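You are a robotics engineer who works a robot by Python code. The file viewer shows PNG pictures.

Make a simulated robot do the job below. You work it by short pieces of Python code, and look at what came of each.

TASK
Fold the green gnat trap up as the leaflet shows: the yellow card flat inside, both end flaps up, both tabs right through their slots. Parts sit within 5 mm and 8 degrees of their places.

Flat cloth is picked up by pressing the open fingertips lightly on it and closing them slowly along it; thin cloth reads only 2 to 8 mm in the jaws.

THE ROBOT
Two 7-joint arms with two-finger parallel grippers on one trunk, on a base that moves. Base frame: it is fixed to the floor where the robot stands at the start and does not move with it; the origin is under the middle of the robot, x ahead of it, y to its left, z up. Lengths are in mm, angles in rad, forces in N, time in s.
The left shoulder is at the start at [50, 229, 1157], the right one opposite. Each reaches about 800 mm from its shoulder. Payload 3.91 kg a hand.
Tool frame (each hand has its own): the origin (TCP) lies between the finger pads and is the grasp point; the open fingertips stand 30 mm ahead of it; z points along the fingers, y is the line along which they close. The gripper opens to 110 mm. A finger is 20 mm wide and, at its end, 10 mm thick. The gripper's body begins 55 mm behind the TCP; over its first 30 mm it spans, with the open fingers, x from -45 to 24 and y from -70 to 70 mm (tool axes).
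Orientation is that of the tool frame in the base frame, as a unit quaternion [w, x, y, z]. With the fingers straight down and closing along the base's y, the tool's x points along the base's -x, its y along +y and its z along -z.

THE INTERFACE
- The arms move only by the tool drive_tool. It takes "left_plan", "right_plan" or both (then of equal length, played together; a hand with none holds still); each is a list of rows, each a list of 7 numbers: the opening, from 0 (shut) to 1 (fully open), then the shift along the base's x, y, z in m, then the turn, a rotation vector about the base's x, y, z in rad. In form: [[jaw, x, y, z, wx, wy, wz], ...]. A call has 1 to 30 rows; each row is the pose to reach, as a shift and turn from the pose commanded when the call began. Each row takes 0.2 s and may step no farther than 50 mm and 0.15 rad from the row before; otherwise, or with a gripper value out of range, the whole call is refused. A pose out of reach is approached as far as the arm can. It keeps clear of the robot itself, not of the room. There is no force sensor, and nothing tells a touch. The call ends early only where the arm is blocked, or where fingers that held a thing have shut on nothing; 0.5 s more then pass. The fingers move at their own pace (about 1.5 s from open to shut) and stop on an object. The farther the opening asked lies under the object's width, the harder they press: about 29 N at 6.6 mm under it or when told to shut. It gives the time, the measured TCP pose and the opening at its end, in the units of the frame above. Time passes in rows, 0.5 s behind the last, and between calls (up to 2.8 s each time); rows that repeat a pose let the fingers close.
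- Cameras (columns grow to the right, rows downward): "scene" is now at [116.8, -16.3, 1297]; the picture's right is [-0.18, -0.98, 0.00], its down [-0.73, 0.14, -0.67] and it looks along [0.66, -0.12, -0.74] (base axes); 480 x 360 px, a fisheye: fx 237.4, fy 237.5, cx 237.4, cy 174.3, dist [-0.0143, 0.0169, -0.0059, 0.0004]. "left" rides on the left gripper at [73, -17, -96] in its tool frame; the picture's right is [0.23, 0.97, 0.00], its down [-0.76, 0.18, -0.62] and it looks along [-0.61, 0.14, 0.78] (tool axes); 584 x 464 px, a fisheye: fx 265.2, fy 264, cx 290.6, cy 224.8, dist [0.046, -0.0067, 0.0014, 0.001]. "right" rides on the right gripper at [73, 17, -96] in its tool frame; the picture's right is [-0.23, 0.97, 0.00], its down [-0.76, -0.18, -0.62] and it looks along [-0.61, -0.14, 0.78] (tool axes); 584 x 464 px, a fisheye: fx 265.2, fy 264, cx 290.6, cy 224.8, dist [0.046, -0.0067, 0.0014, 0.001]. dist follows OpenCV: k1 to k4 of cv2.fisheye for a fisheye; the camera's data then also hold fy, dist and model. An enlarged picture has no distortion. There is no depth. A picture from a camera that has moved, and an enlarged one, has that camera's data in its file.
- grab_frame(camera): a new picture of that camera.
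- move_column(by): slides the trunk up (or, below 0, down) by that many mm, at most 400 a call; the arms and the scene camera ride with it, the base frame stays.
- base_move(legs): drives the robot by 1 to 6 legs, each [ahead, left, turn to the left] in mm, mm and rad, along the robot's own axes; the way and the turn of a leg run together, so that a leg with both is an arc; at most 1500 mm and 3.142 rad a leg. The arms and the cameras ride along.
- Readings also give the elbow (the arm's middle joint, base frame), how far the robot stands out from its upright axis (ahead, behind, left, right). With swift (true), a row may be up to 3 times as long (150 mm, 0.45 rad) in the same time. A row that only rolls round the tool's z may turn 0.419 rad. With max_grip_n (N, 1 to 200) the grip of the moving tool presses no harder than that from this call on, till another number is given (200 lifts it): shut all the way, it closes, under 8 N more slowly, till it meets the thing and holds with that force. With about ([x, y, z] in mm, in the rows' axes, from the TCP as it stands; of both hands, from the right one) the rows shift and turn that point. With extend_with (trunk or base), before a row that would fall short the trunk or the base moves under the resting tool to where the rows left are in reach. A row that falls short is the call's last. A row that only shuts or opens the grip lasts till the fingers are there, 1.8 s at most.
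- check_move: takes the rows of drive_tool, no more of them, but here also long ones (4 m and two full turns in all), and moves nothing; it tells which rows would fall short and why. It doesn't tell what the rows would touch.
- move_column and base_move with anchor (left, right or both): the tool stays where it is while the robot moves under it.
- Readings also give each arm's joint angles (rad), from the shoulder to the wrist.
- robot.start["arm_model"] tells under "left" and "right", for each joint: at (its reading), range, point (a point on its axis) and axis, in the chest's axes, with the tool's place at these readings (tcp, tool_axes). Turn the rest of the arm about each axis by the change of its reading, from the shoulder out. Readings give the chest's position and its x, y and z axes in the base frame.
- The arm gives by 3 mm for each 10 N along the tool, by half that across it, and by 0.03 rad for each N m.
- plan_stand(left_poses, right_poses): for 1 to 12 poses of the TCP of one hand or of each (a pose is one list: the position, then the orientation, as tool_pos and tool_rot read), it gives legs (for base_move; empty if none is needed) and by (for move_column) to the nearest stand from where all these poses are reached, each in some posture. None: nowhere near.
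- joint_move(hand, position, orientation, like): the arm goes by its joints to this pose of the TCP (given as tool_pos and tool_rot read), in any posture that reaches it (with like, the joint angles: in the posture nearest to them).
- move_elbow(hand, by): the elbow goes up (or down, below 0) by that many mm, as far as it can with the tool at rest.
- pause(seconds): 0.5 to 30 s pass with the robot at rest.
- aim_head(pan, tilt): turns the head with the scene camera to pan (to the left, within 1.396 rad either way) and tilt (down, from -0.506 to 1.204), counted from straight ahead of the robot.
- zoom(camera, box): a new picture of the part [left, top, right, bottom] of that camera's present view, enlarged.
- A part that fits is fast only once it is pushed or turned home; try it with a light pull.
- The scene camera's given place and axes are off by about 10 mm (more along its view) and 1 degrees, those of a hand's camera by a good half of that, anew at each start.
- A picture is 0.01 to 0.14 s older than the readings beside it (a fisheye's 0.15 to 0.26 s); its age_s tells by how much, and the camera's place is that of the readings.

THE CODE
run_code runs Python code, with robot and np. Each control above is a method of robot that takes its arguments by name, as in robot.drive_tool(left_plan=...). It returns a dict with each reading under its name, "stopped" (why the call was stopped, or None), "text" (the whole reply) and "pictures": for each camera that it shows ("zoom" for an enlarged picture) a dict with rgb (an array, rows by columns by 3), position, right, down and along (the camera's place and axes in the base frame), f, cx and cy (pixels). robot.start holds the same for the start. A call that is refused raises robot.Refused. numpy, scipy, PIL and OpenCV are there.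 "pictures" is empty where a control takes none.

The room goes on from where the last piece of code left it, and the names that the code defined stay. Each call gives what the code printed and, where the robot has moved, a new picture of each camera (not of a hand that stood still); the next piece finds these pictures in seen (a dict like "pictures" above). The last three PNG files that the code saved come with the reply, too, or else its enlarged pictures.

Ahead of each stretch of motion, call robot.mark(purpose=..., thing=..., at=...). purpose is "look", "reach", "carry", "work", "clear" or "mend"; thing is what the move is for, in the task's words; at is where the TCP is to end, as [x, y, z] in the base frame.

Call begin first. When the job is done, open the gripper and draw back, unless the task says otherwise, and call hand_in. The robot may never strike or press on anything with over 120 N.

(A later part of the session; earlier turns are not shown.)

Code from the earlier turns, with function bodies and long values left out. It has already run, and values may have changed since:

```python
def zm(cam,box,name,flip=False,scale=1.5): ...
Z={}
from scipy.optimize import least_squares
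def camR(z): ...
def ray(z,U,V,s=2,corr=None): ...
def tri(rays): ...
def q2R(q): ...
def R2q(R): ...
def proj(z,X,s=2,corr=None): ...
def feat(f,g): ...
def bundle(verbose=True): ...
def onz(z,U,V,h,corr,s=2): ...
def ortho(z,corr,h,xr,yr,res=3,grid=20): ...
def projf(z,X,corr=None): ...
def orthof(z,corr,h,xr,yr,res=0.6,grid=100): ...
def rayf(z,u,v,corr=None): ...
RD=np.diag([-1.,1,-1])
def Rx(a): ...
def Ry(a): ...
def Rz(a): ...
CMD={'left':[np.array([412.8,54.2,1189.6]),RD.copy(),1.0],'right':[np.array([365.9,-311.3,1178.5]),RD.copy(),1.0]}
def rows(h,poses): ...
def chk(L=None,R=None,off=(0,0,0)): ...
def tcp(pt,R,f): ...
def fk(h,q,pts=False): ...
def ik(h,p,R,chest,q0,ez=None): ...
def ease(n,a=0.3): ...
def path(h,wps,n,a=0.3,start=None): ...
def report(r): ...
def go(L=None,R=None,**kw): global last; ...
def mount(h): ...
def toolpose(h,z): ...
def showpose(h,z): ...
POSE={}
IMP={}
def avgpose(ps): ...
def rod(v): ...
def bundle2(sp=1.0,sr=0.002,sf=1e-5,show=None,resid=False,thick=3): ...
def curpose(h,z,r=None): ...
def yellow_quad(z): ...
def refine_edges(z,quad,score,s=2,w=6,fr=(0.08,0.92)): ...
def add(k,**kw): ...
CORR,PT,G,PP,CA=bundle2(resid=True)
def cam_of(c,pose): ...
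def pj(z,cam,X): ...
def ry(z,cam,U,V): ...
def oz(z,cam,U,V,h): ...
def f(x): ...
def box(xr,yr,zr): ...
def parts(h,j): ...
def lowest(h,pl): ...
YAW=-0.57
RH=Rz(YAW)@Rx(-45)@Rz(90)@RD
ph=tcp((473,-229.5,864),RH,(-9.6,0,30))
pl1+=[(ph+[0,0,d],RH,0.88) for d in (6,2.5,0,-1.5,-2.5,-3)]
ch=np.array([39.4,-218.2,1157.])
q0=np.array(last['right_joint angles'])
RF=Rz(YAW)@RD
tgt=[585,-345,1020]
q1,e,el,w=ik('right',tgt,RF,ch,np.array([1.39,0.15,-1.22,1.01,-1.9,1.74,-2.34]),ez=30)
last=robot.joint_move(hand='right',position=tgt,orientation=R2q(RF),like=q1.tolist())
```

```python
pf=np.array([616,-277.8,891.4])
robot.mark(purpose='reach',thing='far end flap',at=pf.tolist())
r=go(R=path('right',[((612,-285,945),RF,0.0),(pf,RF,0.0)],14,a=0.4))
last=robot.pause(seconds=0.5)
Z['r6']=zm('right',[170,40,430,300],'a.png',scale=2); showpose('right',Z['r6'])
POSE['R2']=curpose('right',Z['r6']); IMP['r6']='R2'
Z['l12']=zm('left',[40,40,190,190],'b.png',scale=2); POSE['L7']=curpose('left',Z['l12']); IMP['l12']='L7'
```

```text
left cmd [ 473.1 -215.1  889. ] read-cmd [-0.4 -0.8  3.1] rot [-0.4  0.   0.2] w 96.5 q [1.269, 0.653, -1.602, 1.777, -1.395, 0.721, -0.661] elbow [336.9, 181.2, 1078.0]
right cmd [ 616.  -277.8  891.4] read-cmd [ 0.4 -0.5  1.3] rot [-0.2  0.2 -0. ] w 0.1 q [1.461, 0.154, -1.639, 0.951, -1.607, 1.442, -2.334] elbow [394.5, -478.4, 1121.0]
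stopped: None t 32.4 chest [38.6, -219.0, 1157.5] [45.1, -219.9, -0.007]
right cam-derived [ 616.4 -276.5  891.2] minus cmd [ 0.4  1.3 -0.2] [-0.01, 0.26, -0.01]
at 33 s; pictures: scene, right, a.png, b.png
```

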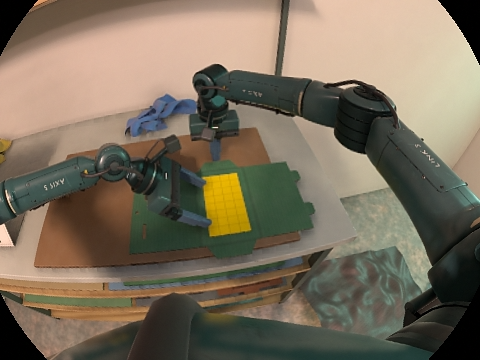

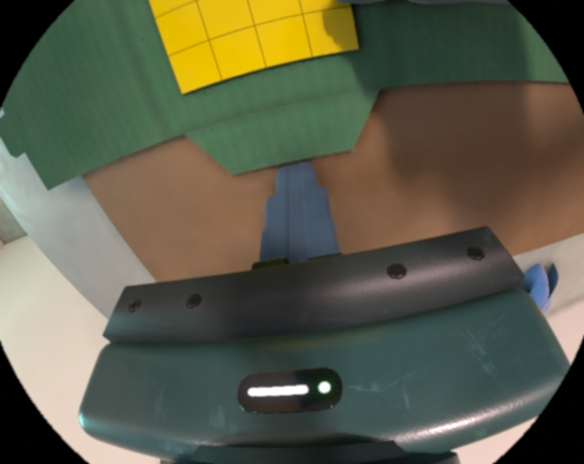

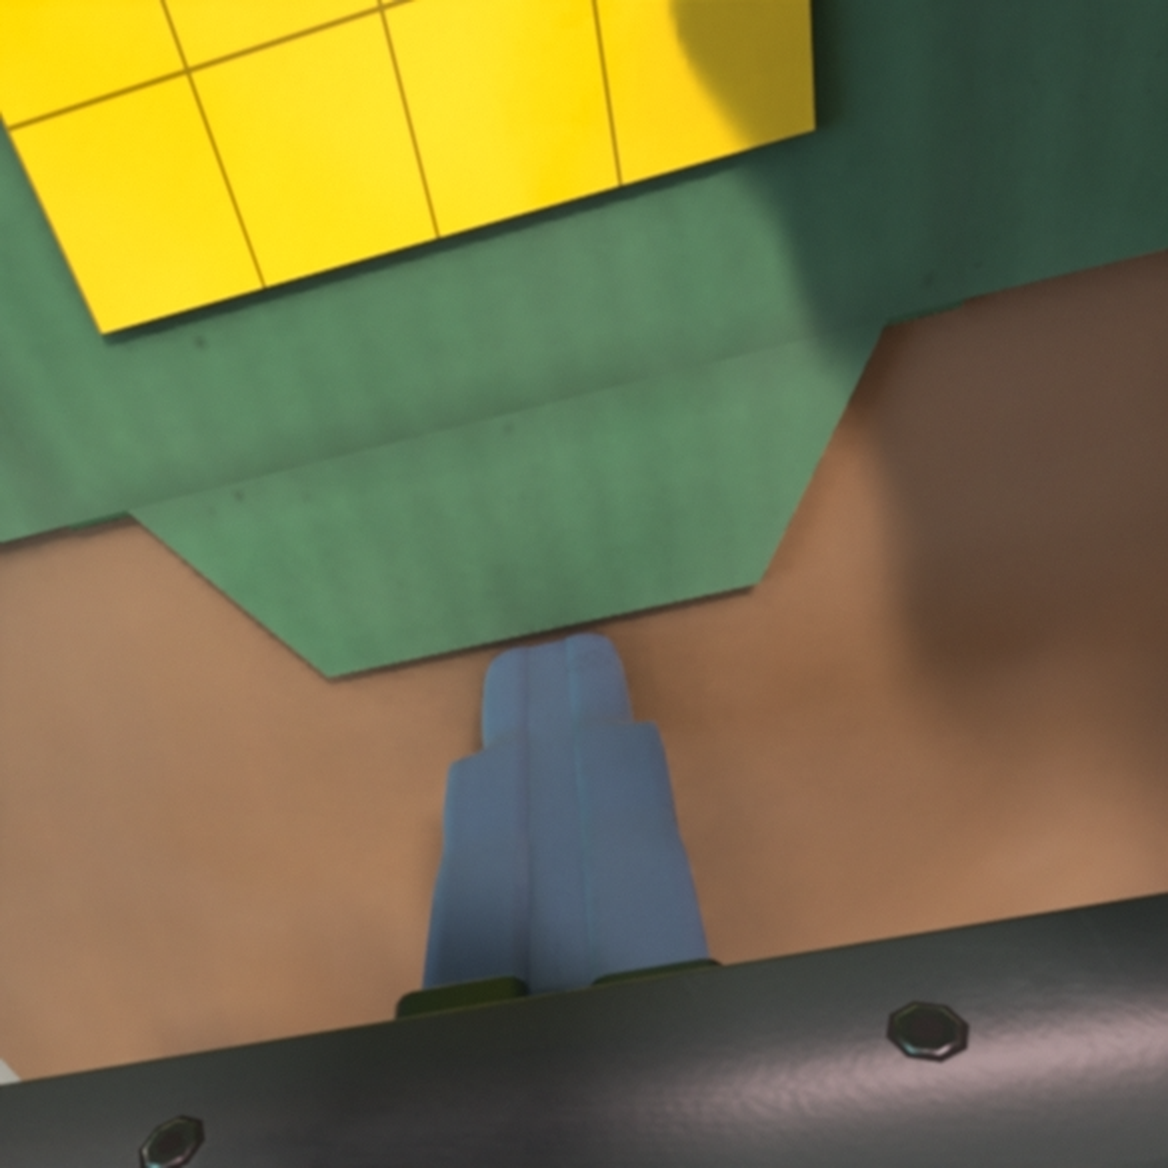

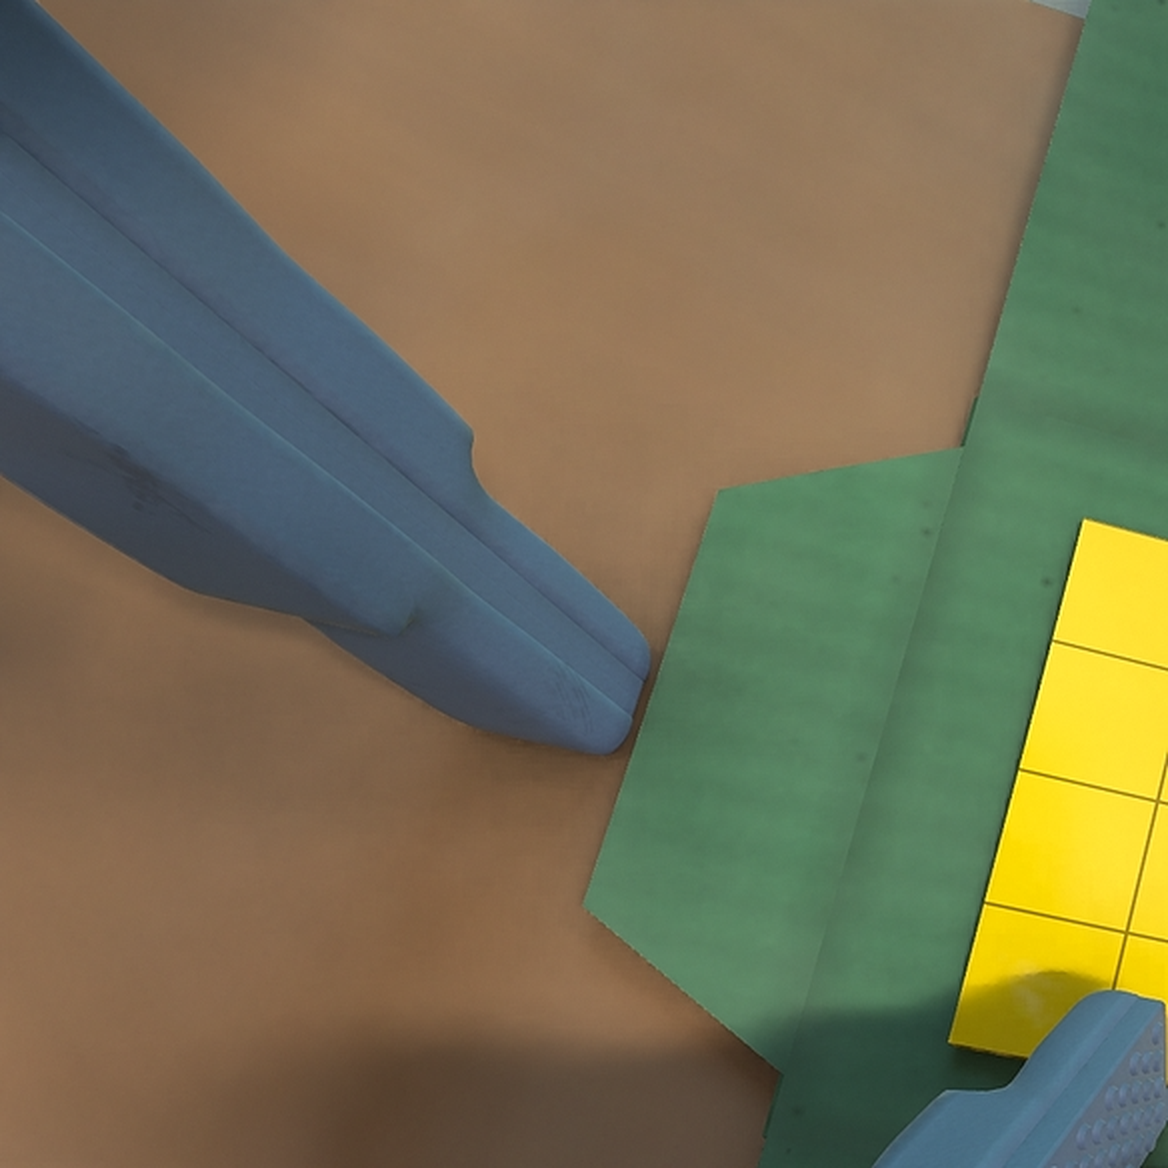

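```python
def fitpose(c,pose,z,X,uv,sp=3,sr=0.003):
    def f(x):
        P=(pose[0]+x[:3],rod(x[3:])@pose[1]); return np.r_[(pj(z,cam_of(c,P),X)-uv).ravel()/1.2,x[:3]/sp,x[3:]/sr]
    s=least_squares(f,np.zeros(6),x_scale='jac'); print('dpose',s.x[:3],np.degrees(s.x[3:]).round(2).tolist(),'res',s.fun[:-6]); return pose[0]+s.x[:3],rod(s.x[3:])@pose[1]
XF=np.array([PT[n] for n in ('FF_L','FF_R','FF_L0','FF_R0')])
Pr=fitpose('r',POSE['R2'],Z['r6'],XF,[(758,584),(331,677),(886,323),(130,513)])
Pl=fitpose('l',POSE['L7'],Z['l12'],XF,[(583,903),(719,490),(783,1073),(963,447)])
print(Pr[0],Pl[0])
for uv in [(758,584),(331,677),(886,323),(130,513)]: print(oz(Z['r6'],cam_of('r',POSE['R2']),*uv,864))
for uv in [(583,903),(719,490),(783,1073),(963,447)]: print(oz(Z['l12'],cam_of('l',POSE['L7']),*uv,864))
tip=Pr[0]+Pr[1]@[9.6,0,30]; print('tip',tip,pj(Z['r6'],cam_of('r',Pr),tip),pj(Z['l12'],cam_of('l',Pl),tip))
print(tri([ry(Z['r6'],cam_of('r',Pr),546,642),ry(Z['l12'],cam_of('l',Pl),639,697)]))
```

```text
dpose [-0.3 -0.  -0.3] [-0.06, -0.07, 0.02] res [ 9.  -2.  -4.5 -2.3 -4.4  2.6  0.4  1.1]
dpose [0.3 1.4 0.7] [0.07, 0.31, 0.05] res [-2.1  8.   4.5 -1.4 -0.7 -5.8 -1.6 -1.1]
[ 616.  -277.4  891.6] [ 473.  -215.   893.3]
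[ 603.5 -245.4  864. ]
[ 602.8 -310.8  864. ]
[ 573.9 -227.2  864. ]
[ 572.9 -328.5  864. ]
[ 603.  -247.1  864. ]
[ 602.2 -312.6  864. ]
[ 573.2 -228.6  864. ]
[ 572.2 -329.9  864. ]
tip [ 606.3 -277.4  861.7] [548. 646.] [636.2 698.8]
(array([ 605.3, -277.4,  862.5]), [np.float64(0.08634241596448107), np.float64(0.08634241596448664)])
at 33 s; pictures: none, as the robot has not moved
```

```python
def far(rho,phi):
    a=np.radians(phi); return (np.array([572.5+rho*np.cos(a)+10,-277.8,863.2+rho*np.sin(a)+29.7]),RF,0.0)
pl=[far(*a) for a in [(32,-3.8),(30.6,-4.4),(29.7,-4.7),(29.2,-4.7),(29.1,-3),(29.1,0),(29.05,4),(29,9),(28.9,15),(28.8,21),(28.7,27),(28.6,33),(28.5,37),(28.5,39)]]
robot.mark(purpose='work',thing='far end flap',at=far(23,100)[0].tolist())
r=go(R=pl)
Z['r7']=zm('right',[170,40,430,300],'a.png',scale=2); showpose('right',Z['r7'])
Z['l13']=zm('left',[40,40,190,190],'b.png',scale=2)
```

```text
left cmd [ 473.1 -215.1  889. ] read-cmd [-1. -1.  3.] rot [-0.3  0.1 -0.1] w 96.5 q [1.267, 0.653, -1.602, 1.777, -1.393, 0.723, -0.663] elbow [340.2, 181.9, 1078.7]
right cmd [ 604.6 -277.8  910.8] read-cmd [-0.3  1.6 -0.1] rot [-0.1  0.1  0.1] w 0.1 q [1.492, 0.199, -1.63, 1.059, -1.599, 1.47, -2.272] elbow [393.4, -490.7, 1130.7]
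stopped: None t 36.0 chest [38.6, -219.0, 1157.5] [45.1, -219.9, -0.007]
right cam-derived [ 603.4 -276.3  910.5] minus cmd [-1.2  1.5 -0.3] [-0.04, 0.14, 0.05]
at 36 s; pictures: scene, right, a.png, b.png
```

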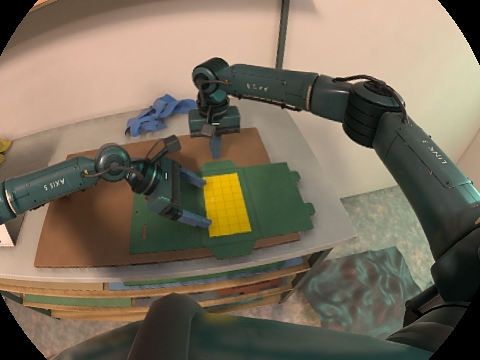

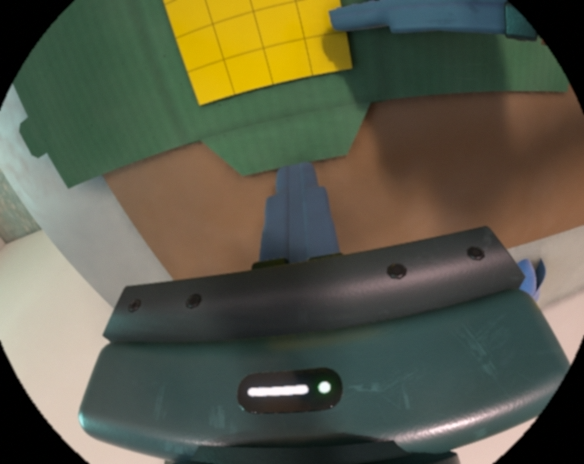

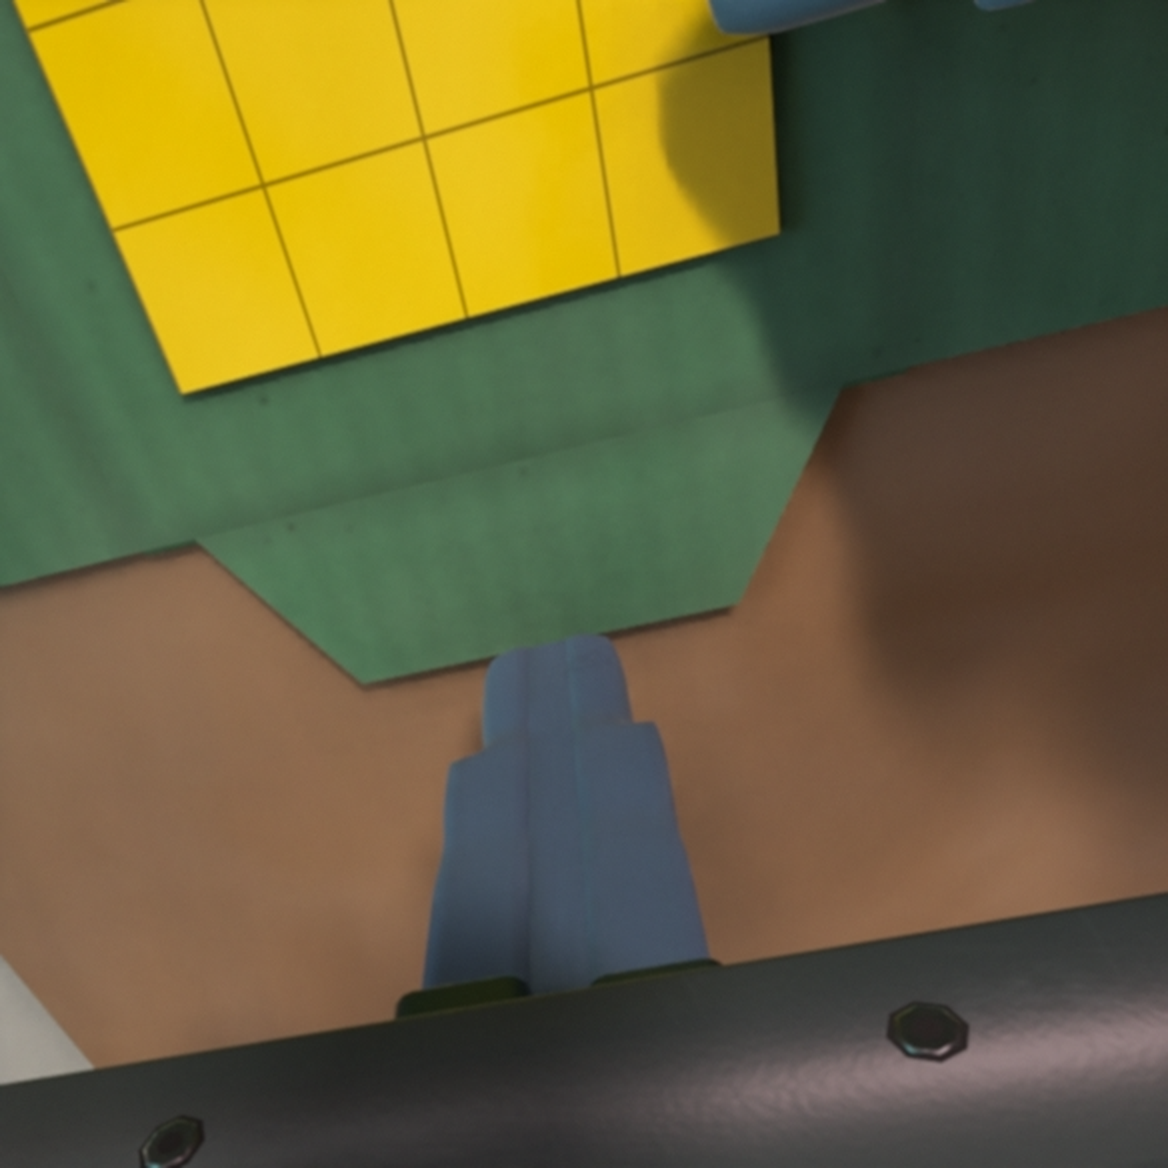

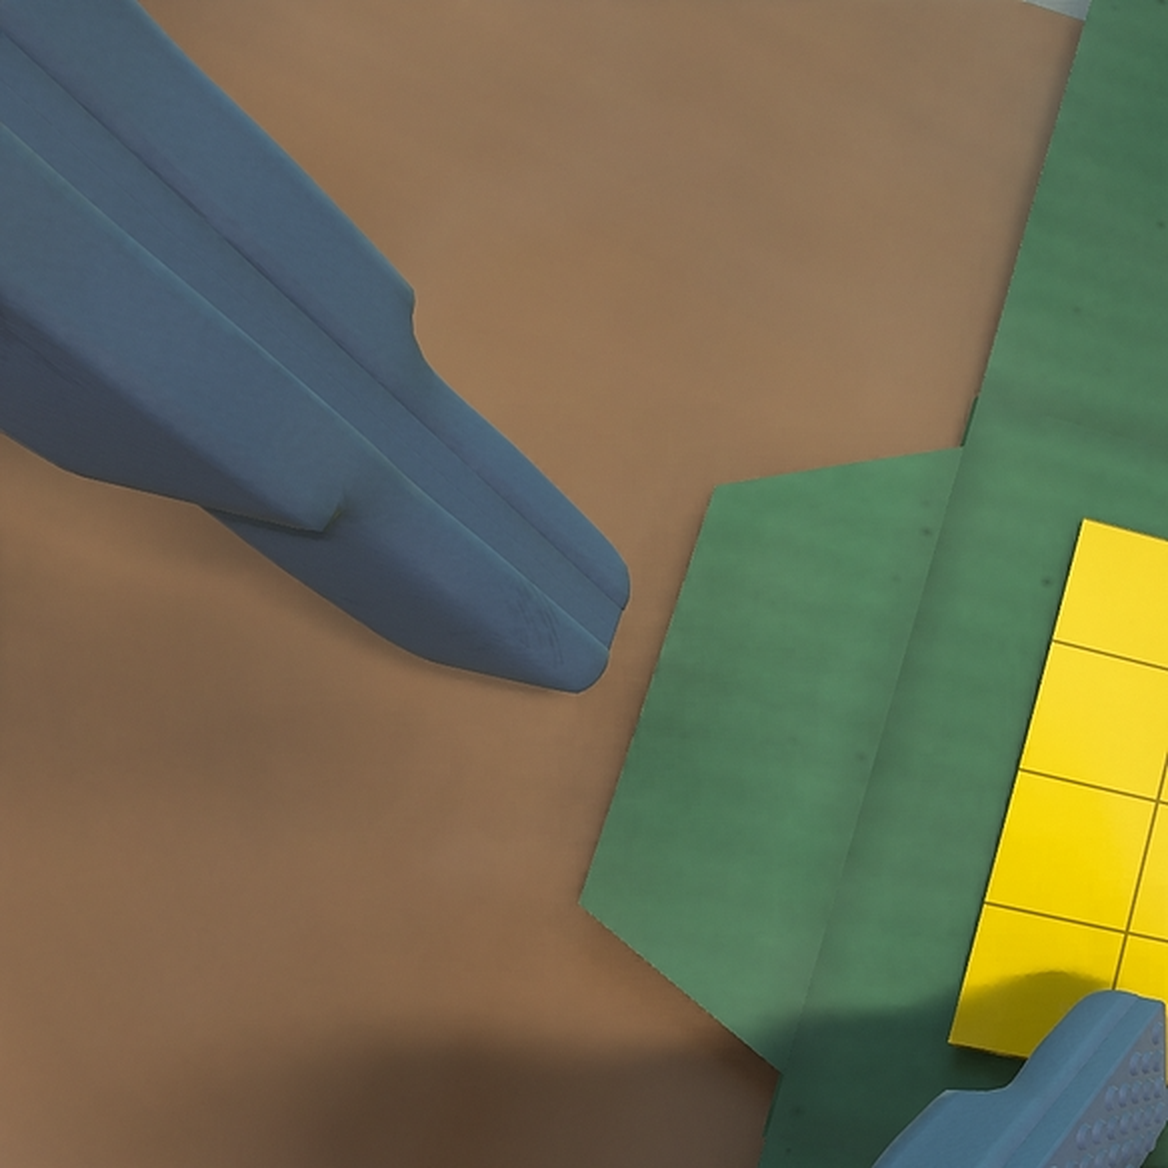

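```python
Pr7=curpose('right',Z['r7']); Pl13=curpose('left',Z['l13'])
cardF=[]
for a,b in [((815,128),(949,1043)),((103,334),(1085,519)),((886,323),(783,1073)),((130,513),(963,447)),((758,584),(583,903)),((331,677),(719,490))]:
    print(tri([ry(Z['r6'],cam_of('r',POSE['R2']),*a),ry(Z['l12'],cam_of('l',POSE['L7']),*b)]))
print()
for a,b in [((779,232),(949,1043)),((182,393),(1085,519)),((844,385),(783,1073)),((196,541),(963,447)),((736,604),(580,902)),((365,684),(715,486)),((546,642),(616,628))]:
    print(tri([ry(Z['r7'],cam_of('r',Pr7),*a),ry(Z['l13'],cam_of('l',Pl13),*b)]))
Z['s12']=zm('scene',[195,135,245,185],'a.png',scale=2)
Z['s13']=zm('scene',[200,220,260,280],'b.png',scale=2)
Z['l14']=zm('left',[400,110,500,260],'c.png',scale=1.5)
```

```text
(array([ 552.1, -236. ,  867.5]), [np.float64(0.6640964669750342), np.float64(0.6640964669751398)])
(array([ 551.8, -320.4,  866.7]), [np.float64(0.7441433018488811), np.float64(0.7441433018487791)])
(array([ 573.1, -228. ,  865.1]), [np.float64(0.7056563099541907), np.float64(0.70565630995413)])
(array([ 572.3, -328.9,  864.4]), [np.float64(0.7339398873349798), np.float64(0.7339398873348323)])
(array([ 602. , -246.2,  866. ]), [np.float64(0.6455905254505844), np.float64(0.645590525450725)])
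(array([ 601.4, -310.7,  865.8]), [np.float64(0.8306983838969423), np.float64(0.8306983838969486)])

(array([ 550.2, -236.1,  869.8]), [np.float64(0.51626262379331), np.float64(0.5162626237936284)])
(array([ 549.6, -319.1,  869. ]), [np.float64(0.5692593421935473), np.float64(0.5692593421934666)])
(array([ 570.6, -228.2,  867.9]), [np.float64(0.660697819462751), np.float64(0.6606978194628429)])
(array([ 570. , -327.8,  866.3]), [np.float64(0.574005975780624), np.float64(0.5740059757805464)])
(array([ 599.6, -246.3,  868.2]), [np.float64(0.5155539501210833), np.float64(0.5155539501211113)])
(array([ 598.8, -310. ,  868.3]), [np.float64(0.7294608332618421), np.float64(0.7294608332620381)])
(array([ 591.2, -276.4,  884.4]), [np.float64(0.6286333667622968), np.float64(0.6286333667624521)])
at 36 s; pictures: a.png, b.png, c.png
```

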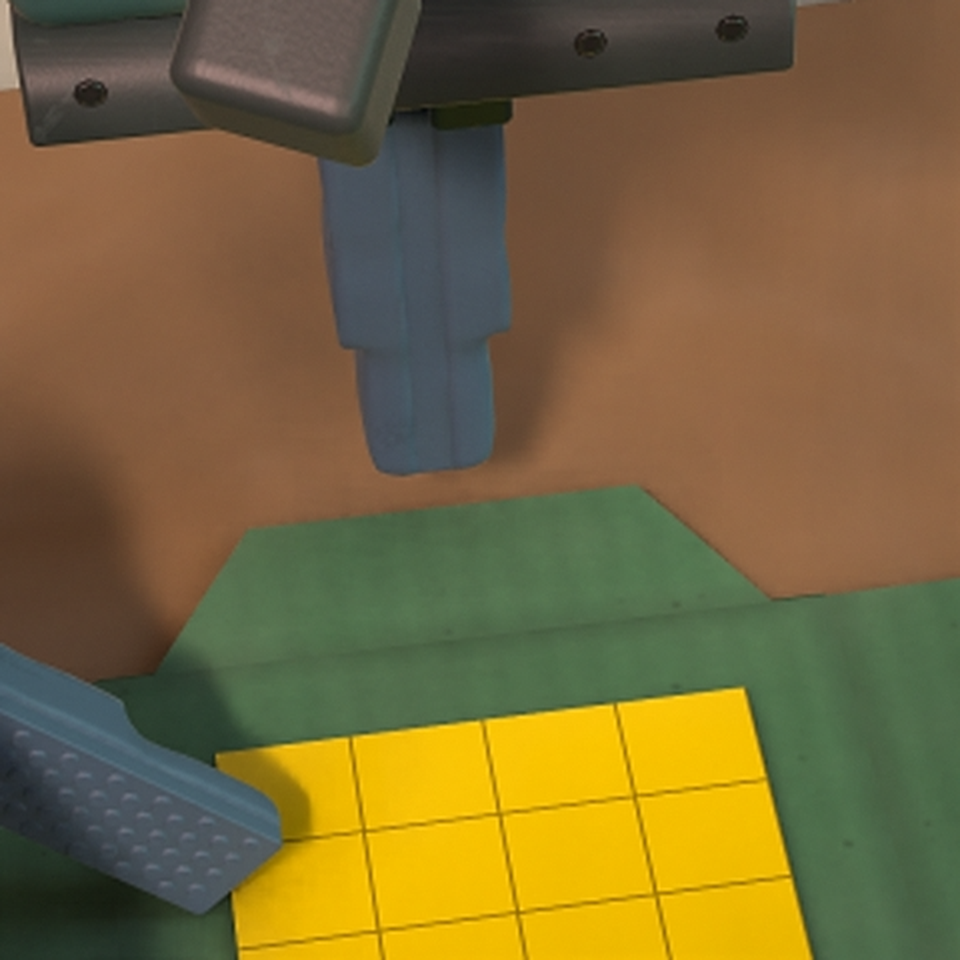

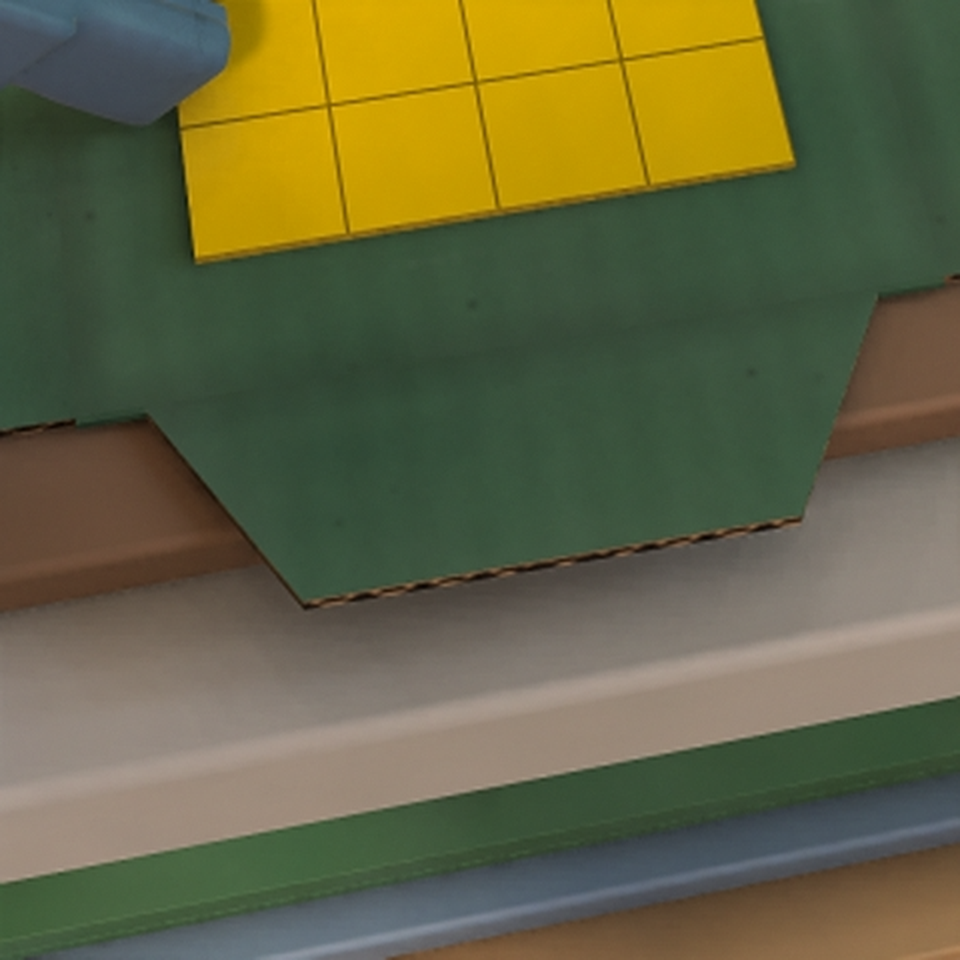

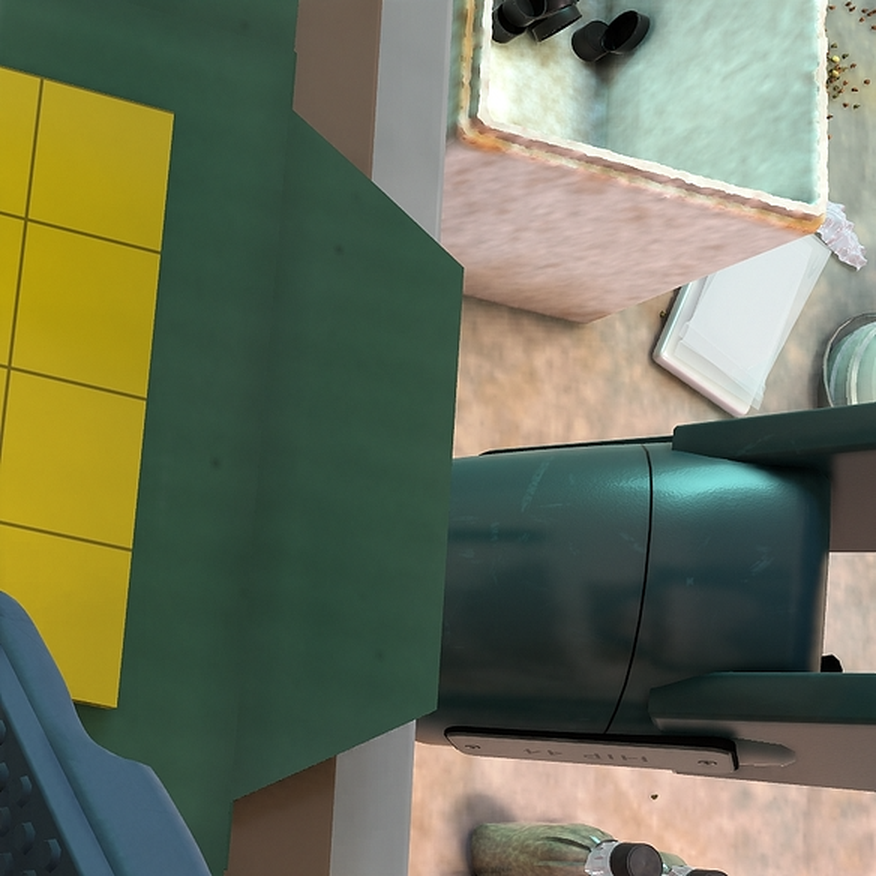

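```python
def far(rho,phi):
    a=np.radians(phi); return (np.array([572+rho*np.cos(a)+10,-278.5,863.2+rho*np.sin(a)+29.7]),RF,0.0)
robot.mark(purpose='mend',thing='far end flap',at=far(26.5,-4.6)[0].tolist())
pl=path('right',[((614.5,-278.5,900),RF,0.),far(33,-3.4)],6)+[far(*a) for a in [(31,-3.9),(29,-4.2),(27.5,-4.4),(26.5,-4.6),(26.4,0),(26.3,6),(26.2,12)]]
Lp=[(ph+[0,0,-3-min(1.5,0.5*(i+1))],RH,0.88) for i in range(len(pl))]
r=go(L=Lp,R=pl)
Z['r8']=zm('right',[170,40,430,300],'a.png',scale=1.5); showpose('right',Z['r8'])
Z['l15']=zm('left',[40,40,190,190],'b.png',scale=2); showpose('left',Z['l15'])
```

```text
left cmd [ 473.1 -215.1  887.5] read-cmd [-1.2 -0.8  5.4] rot [-0.3  0.1 -0.4] w 96.5 q [1.265, 0.653, -1.6, 1.777, -1.388, 0.724, -0.674] elbow [340.2, 181.9, 1078.7]
right cmd [ 607.6 -278.5  898.3] read-cmd [ 0.5 -0.2  0.6] rot [-0.1  0.1  0.1] w 0.1 q [1.473, 0.187, -1.637, 1.025, -1.607, 1.45, -2.293] elbow [395.8, -488.0, 1125.7]
stopped: None t 39.7 chest [38.3, -219.1, 1157.5] [45.1, -219.9, -0.007]
right cam-derived [ 607.8 -278.7  897.8] minus cmd [ 0.2 -0.2 -0.5] [0.01, 0.14, 0.02]
left cam-derived [ 471.7 -216.5  891.8] minus cmd [-1.4 -1.5  4.3] [-0.46, 0.04, -0.3]
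at 40 s; pictures: scene, right, a.png, b.png
```

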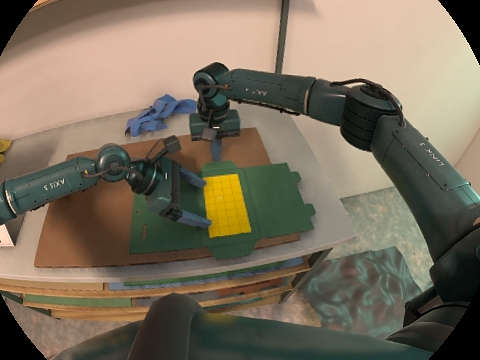

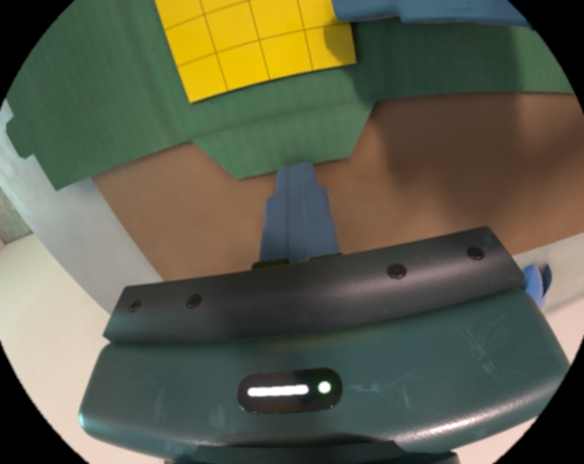

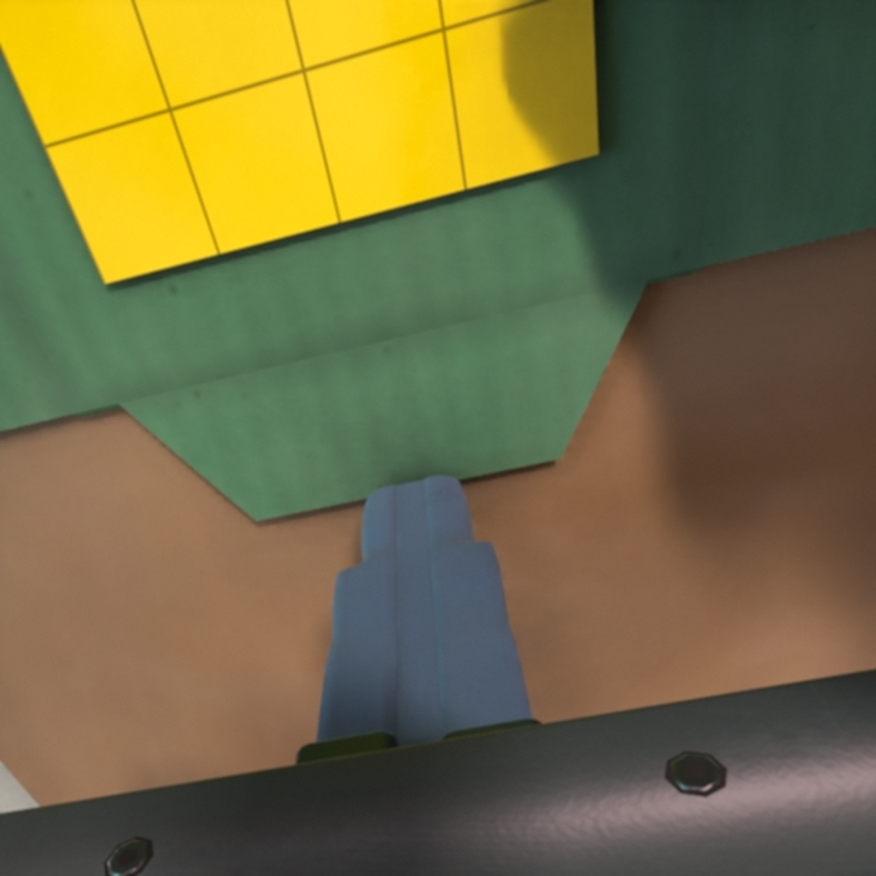

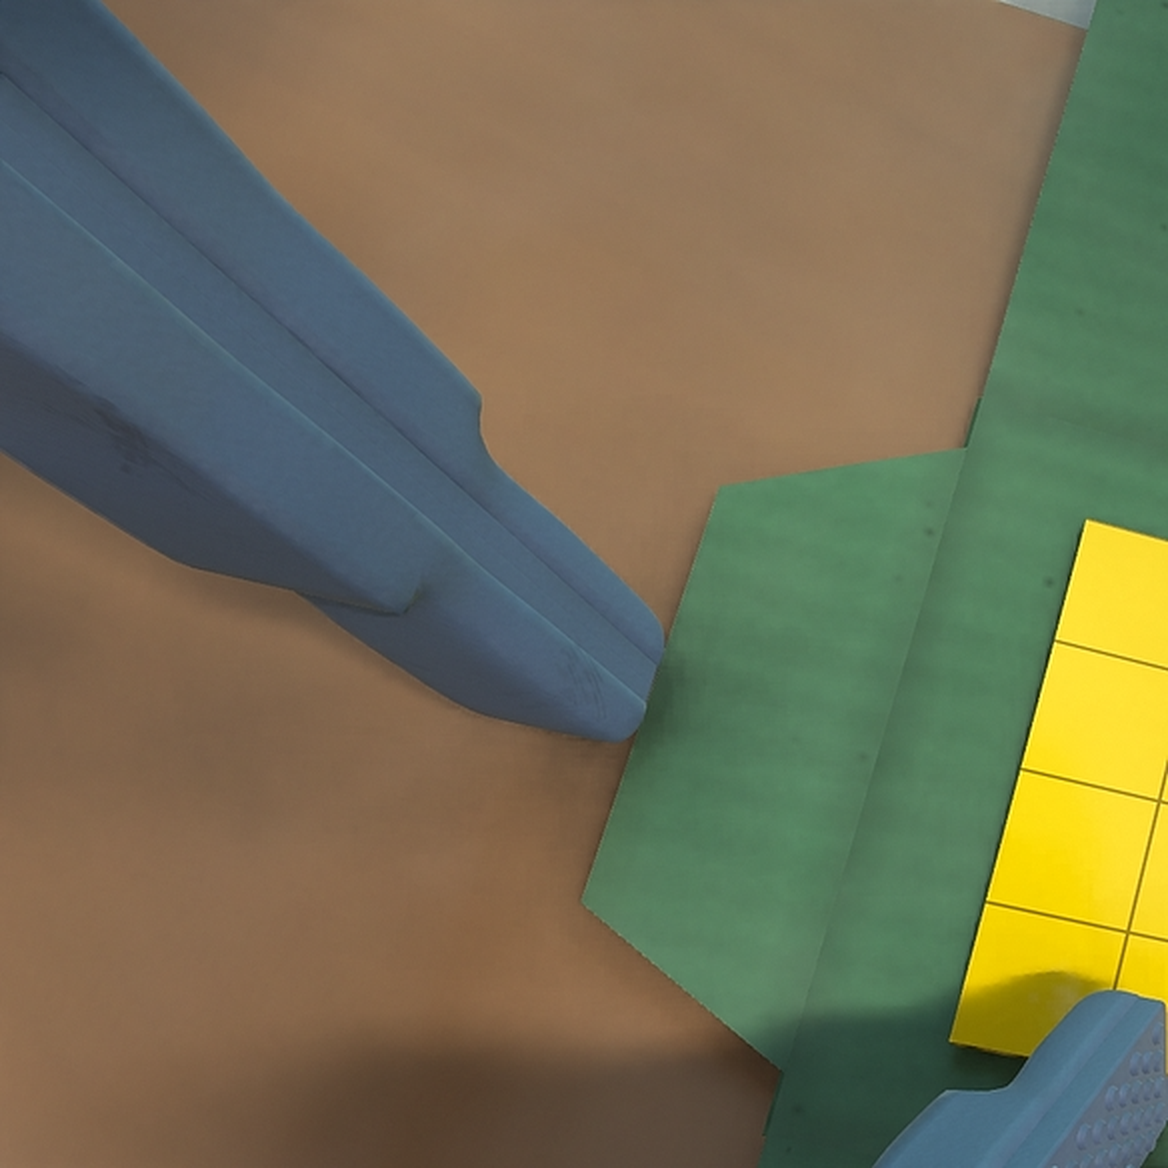

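```python
RF=Rz(-1.0)@RD
pq=np.array([604,-278.7,890.9])
robot.mark(purpose='mend',thing='far end flap',at=pq.tolist())
pl=[(np.array([606,-278.6,900.5]),RF,0.3),(np.array([606,-278.6,900.5]),RF,0.82)]+[(pq+[0.3*d,0,d],RF,0.82) for d in (6,2.5,0.7,0)]+[(pq,RF,0.0)]
r=go(R=pl,max_grip_n=10)
Z['r9']=zm('right',[170,40,430,300],'a.png',scale=2); showpose('right',Z['r9'])
Z['l16']=zm('left',[40,40,190,190],'b.png',scale=2); showpose('left',Z['l16'])
```

```text
left cmd [ 473.1 -215.1  887.5] read-cmd [-0.1 -1.6  4.8] rot [-0.4 -0.   0.1] w 96.5 q [1.265, 0.654, -1.602, 1.778, -1.393, 0.721, -0.665] elbow [338.4, 182.9, 1076.7]
right cmd [ 604.  -278.7  890.9] read-cmd [ 0.5 -0.5  1.2] rot [-0.1 -0.1  0.1] w 72.8 q [1.463, 0.192, -1.644, 1.042, -1.618, 1.436, -2.274] elbow [397.6, -489.6, 1121.2]
stopped: None t 43.6 chest [38.3, -219.1, 1157.5] [45.1, -219.9, -0.007]
right cam-derived [ 603.9 -278.4  891.5] minus cmd [-0.1  0.3  0.6] [-0.08, -0.05, -0.01]
left cam-derived [ 472.3 -215.1  892.3] minus cmd [-0.8 -0.   4.8] [-0.43, 0.05, 0.05]
at 44 s; pictures: scene, right, a.png, b.png
```

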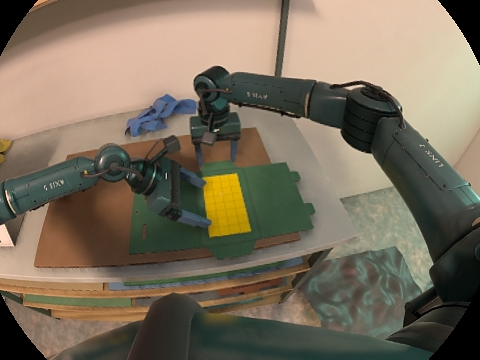

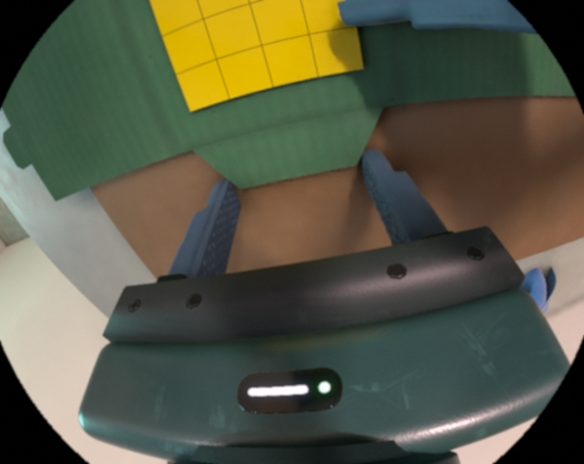

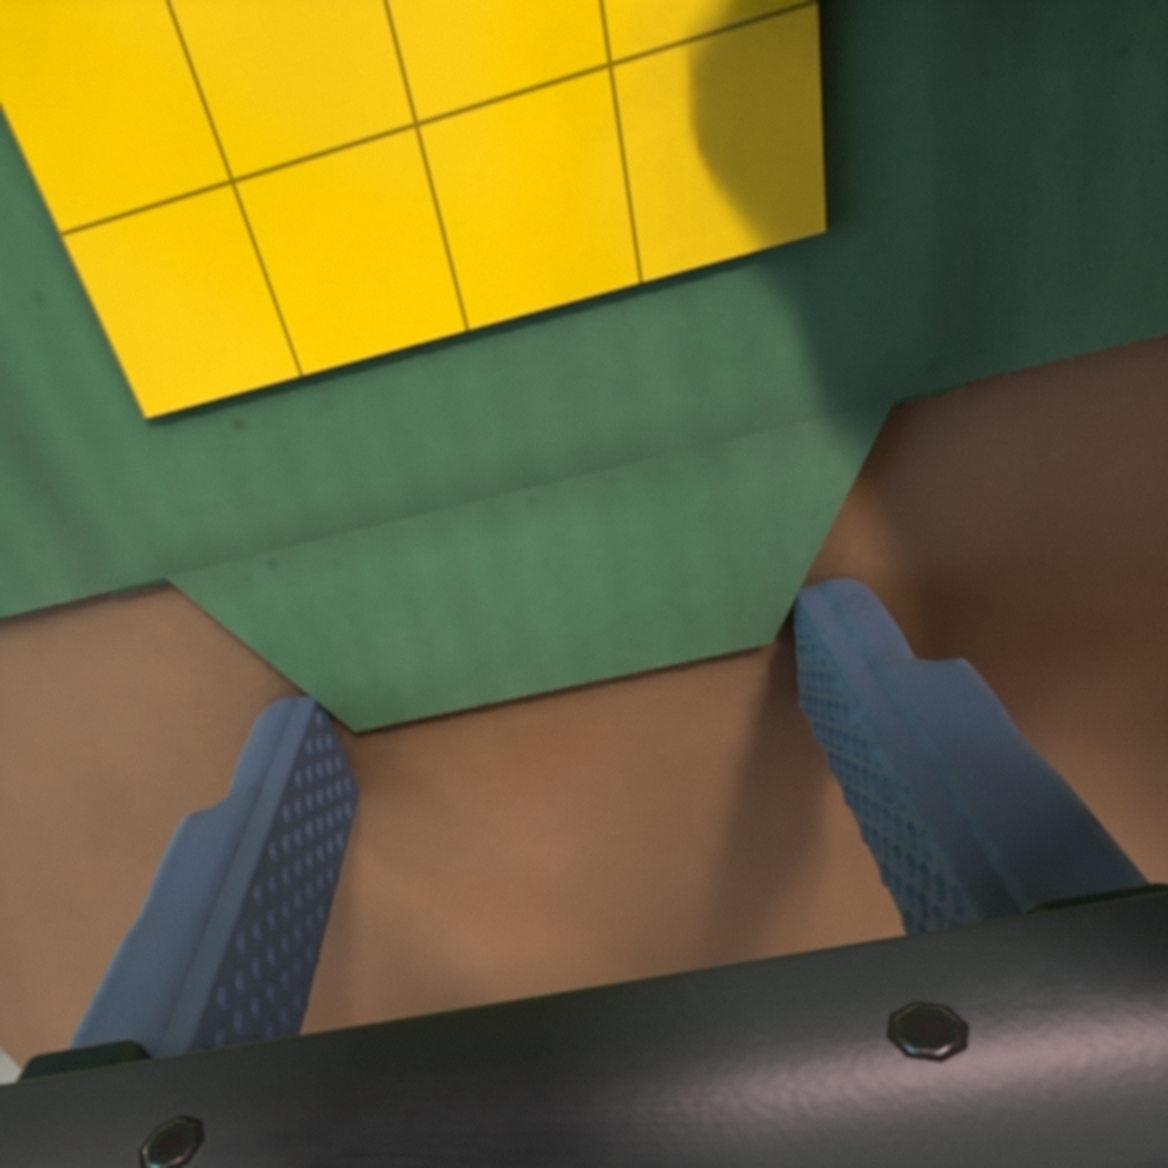

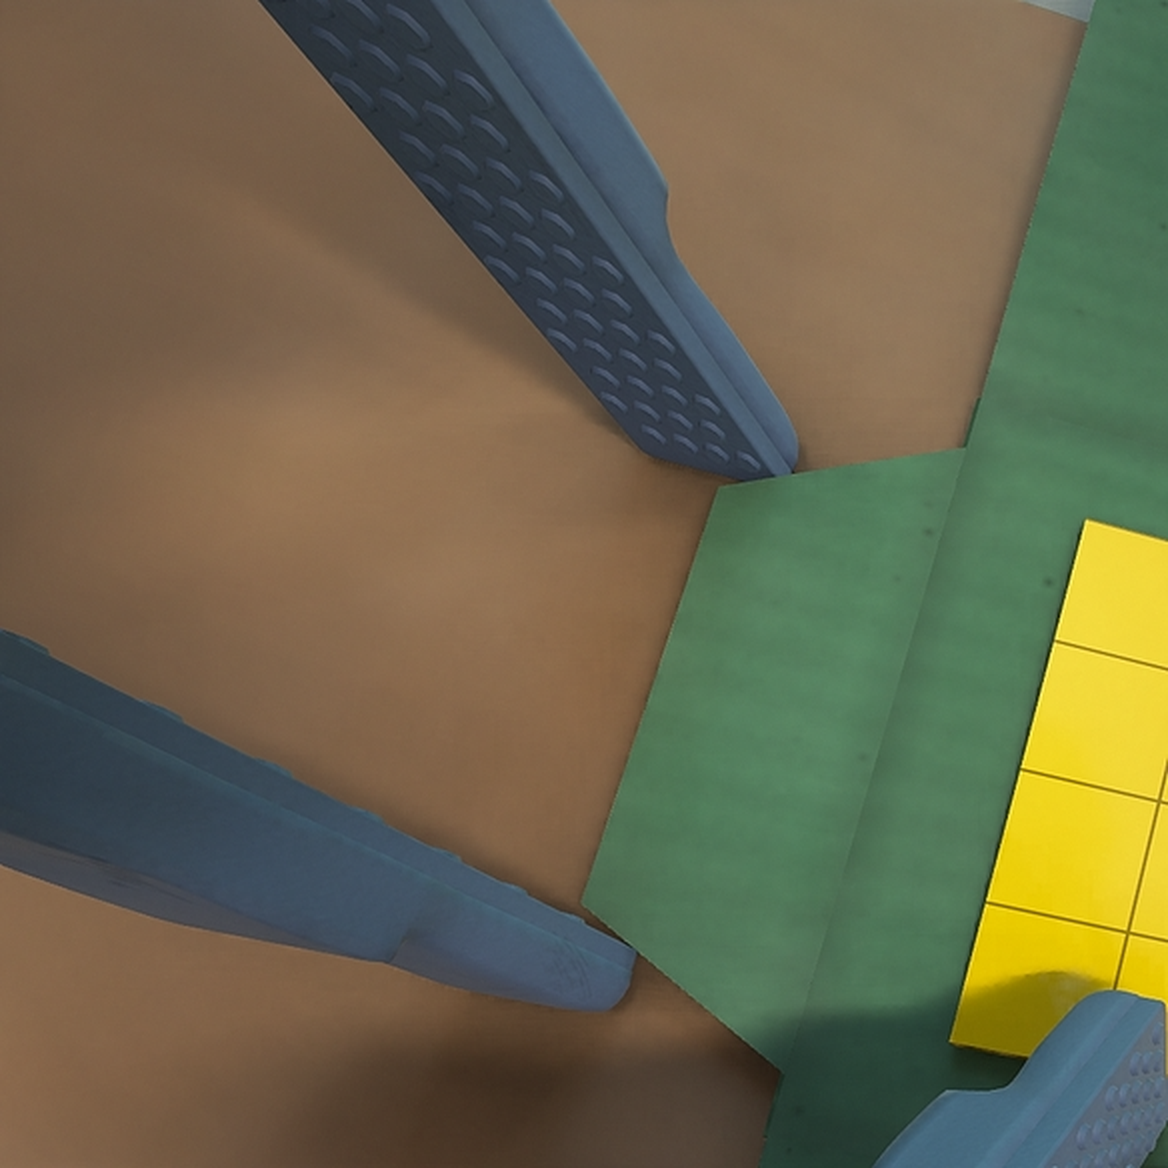

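```python
def far(rho,phi,j=0.0):
    a=np.radians(phi); return (np.array([572+rho*np.cos(a)+10,-278.7,863.2+rho*np.sin(a)+29.7]),RF,j)
robot.mark(purpose='work',thing='far end flap',at=far(22,100)[0].tolist())
r=go(R=[far(22.05,-2),far(22,2),far(21.9,6)])
Z['l17']=zm('left',[40,40,190,190],'b.png',scale=2); showpose('left',Z['l17'])
```

```text
left cmd [ 473.1 -215.1  887.5] read-cmd [-0.1 -1.6  4.7] rot [-0.4  0.1 -0. ] w 96.5 q [1.267, 0.654, -1.602, 1.78, -1.393, 0.721, -0.663] elbow [338.4, 182.9, 1076.7]
right cmd [ 603.8 -278.7  895.2] read-cmd [ 2.1 -0.1 -1.3] rot [-0.1 -0.7 -0. ] w 72.7 q [1.468, 0.199, -1.644, 1.058, -1.621, 1.435, -2.264] elbow [393.5, -491.9, 1121.1]
stopped: None t 44.6 chest [38.9, -219.0, 1157.5] [45.1, -219.8, -0.007]
left cam-derived [ 472.3 -215.   892.3] minus cmd [-0.8  0.   4.8] [-0.46, 0.06, 0.05]
at 45 s; pictures: scene, b.png
```

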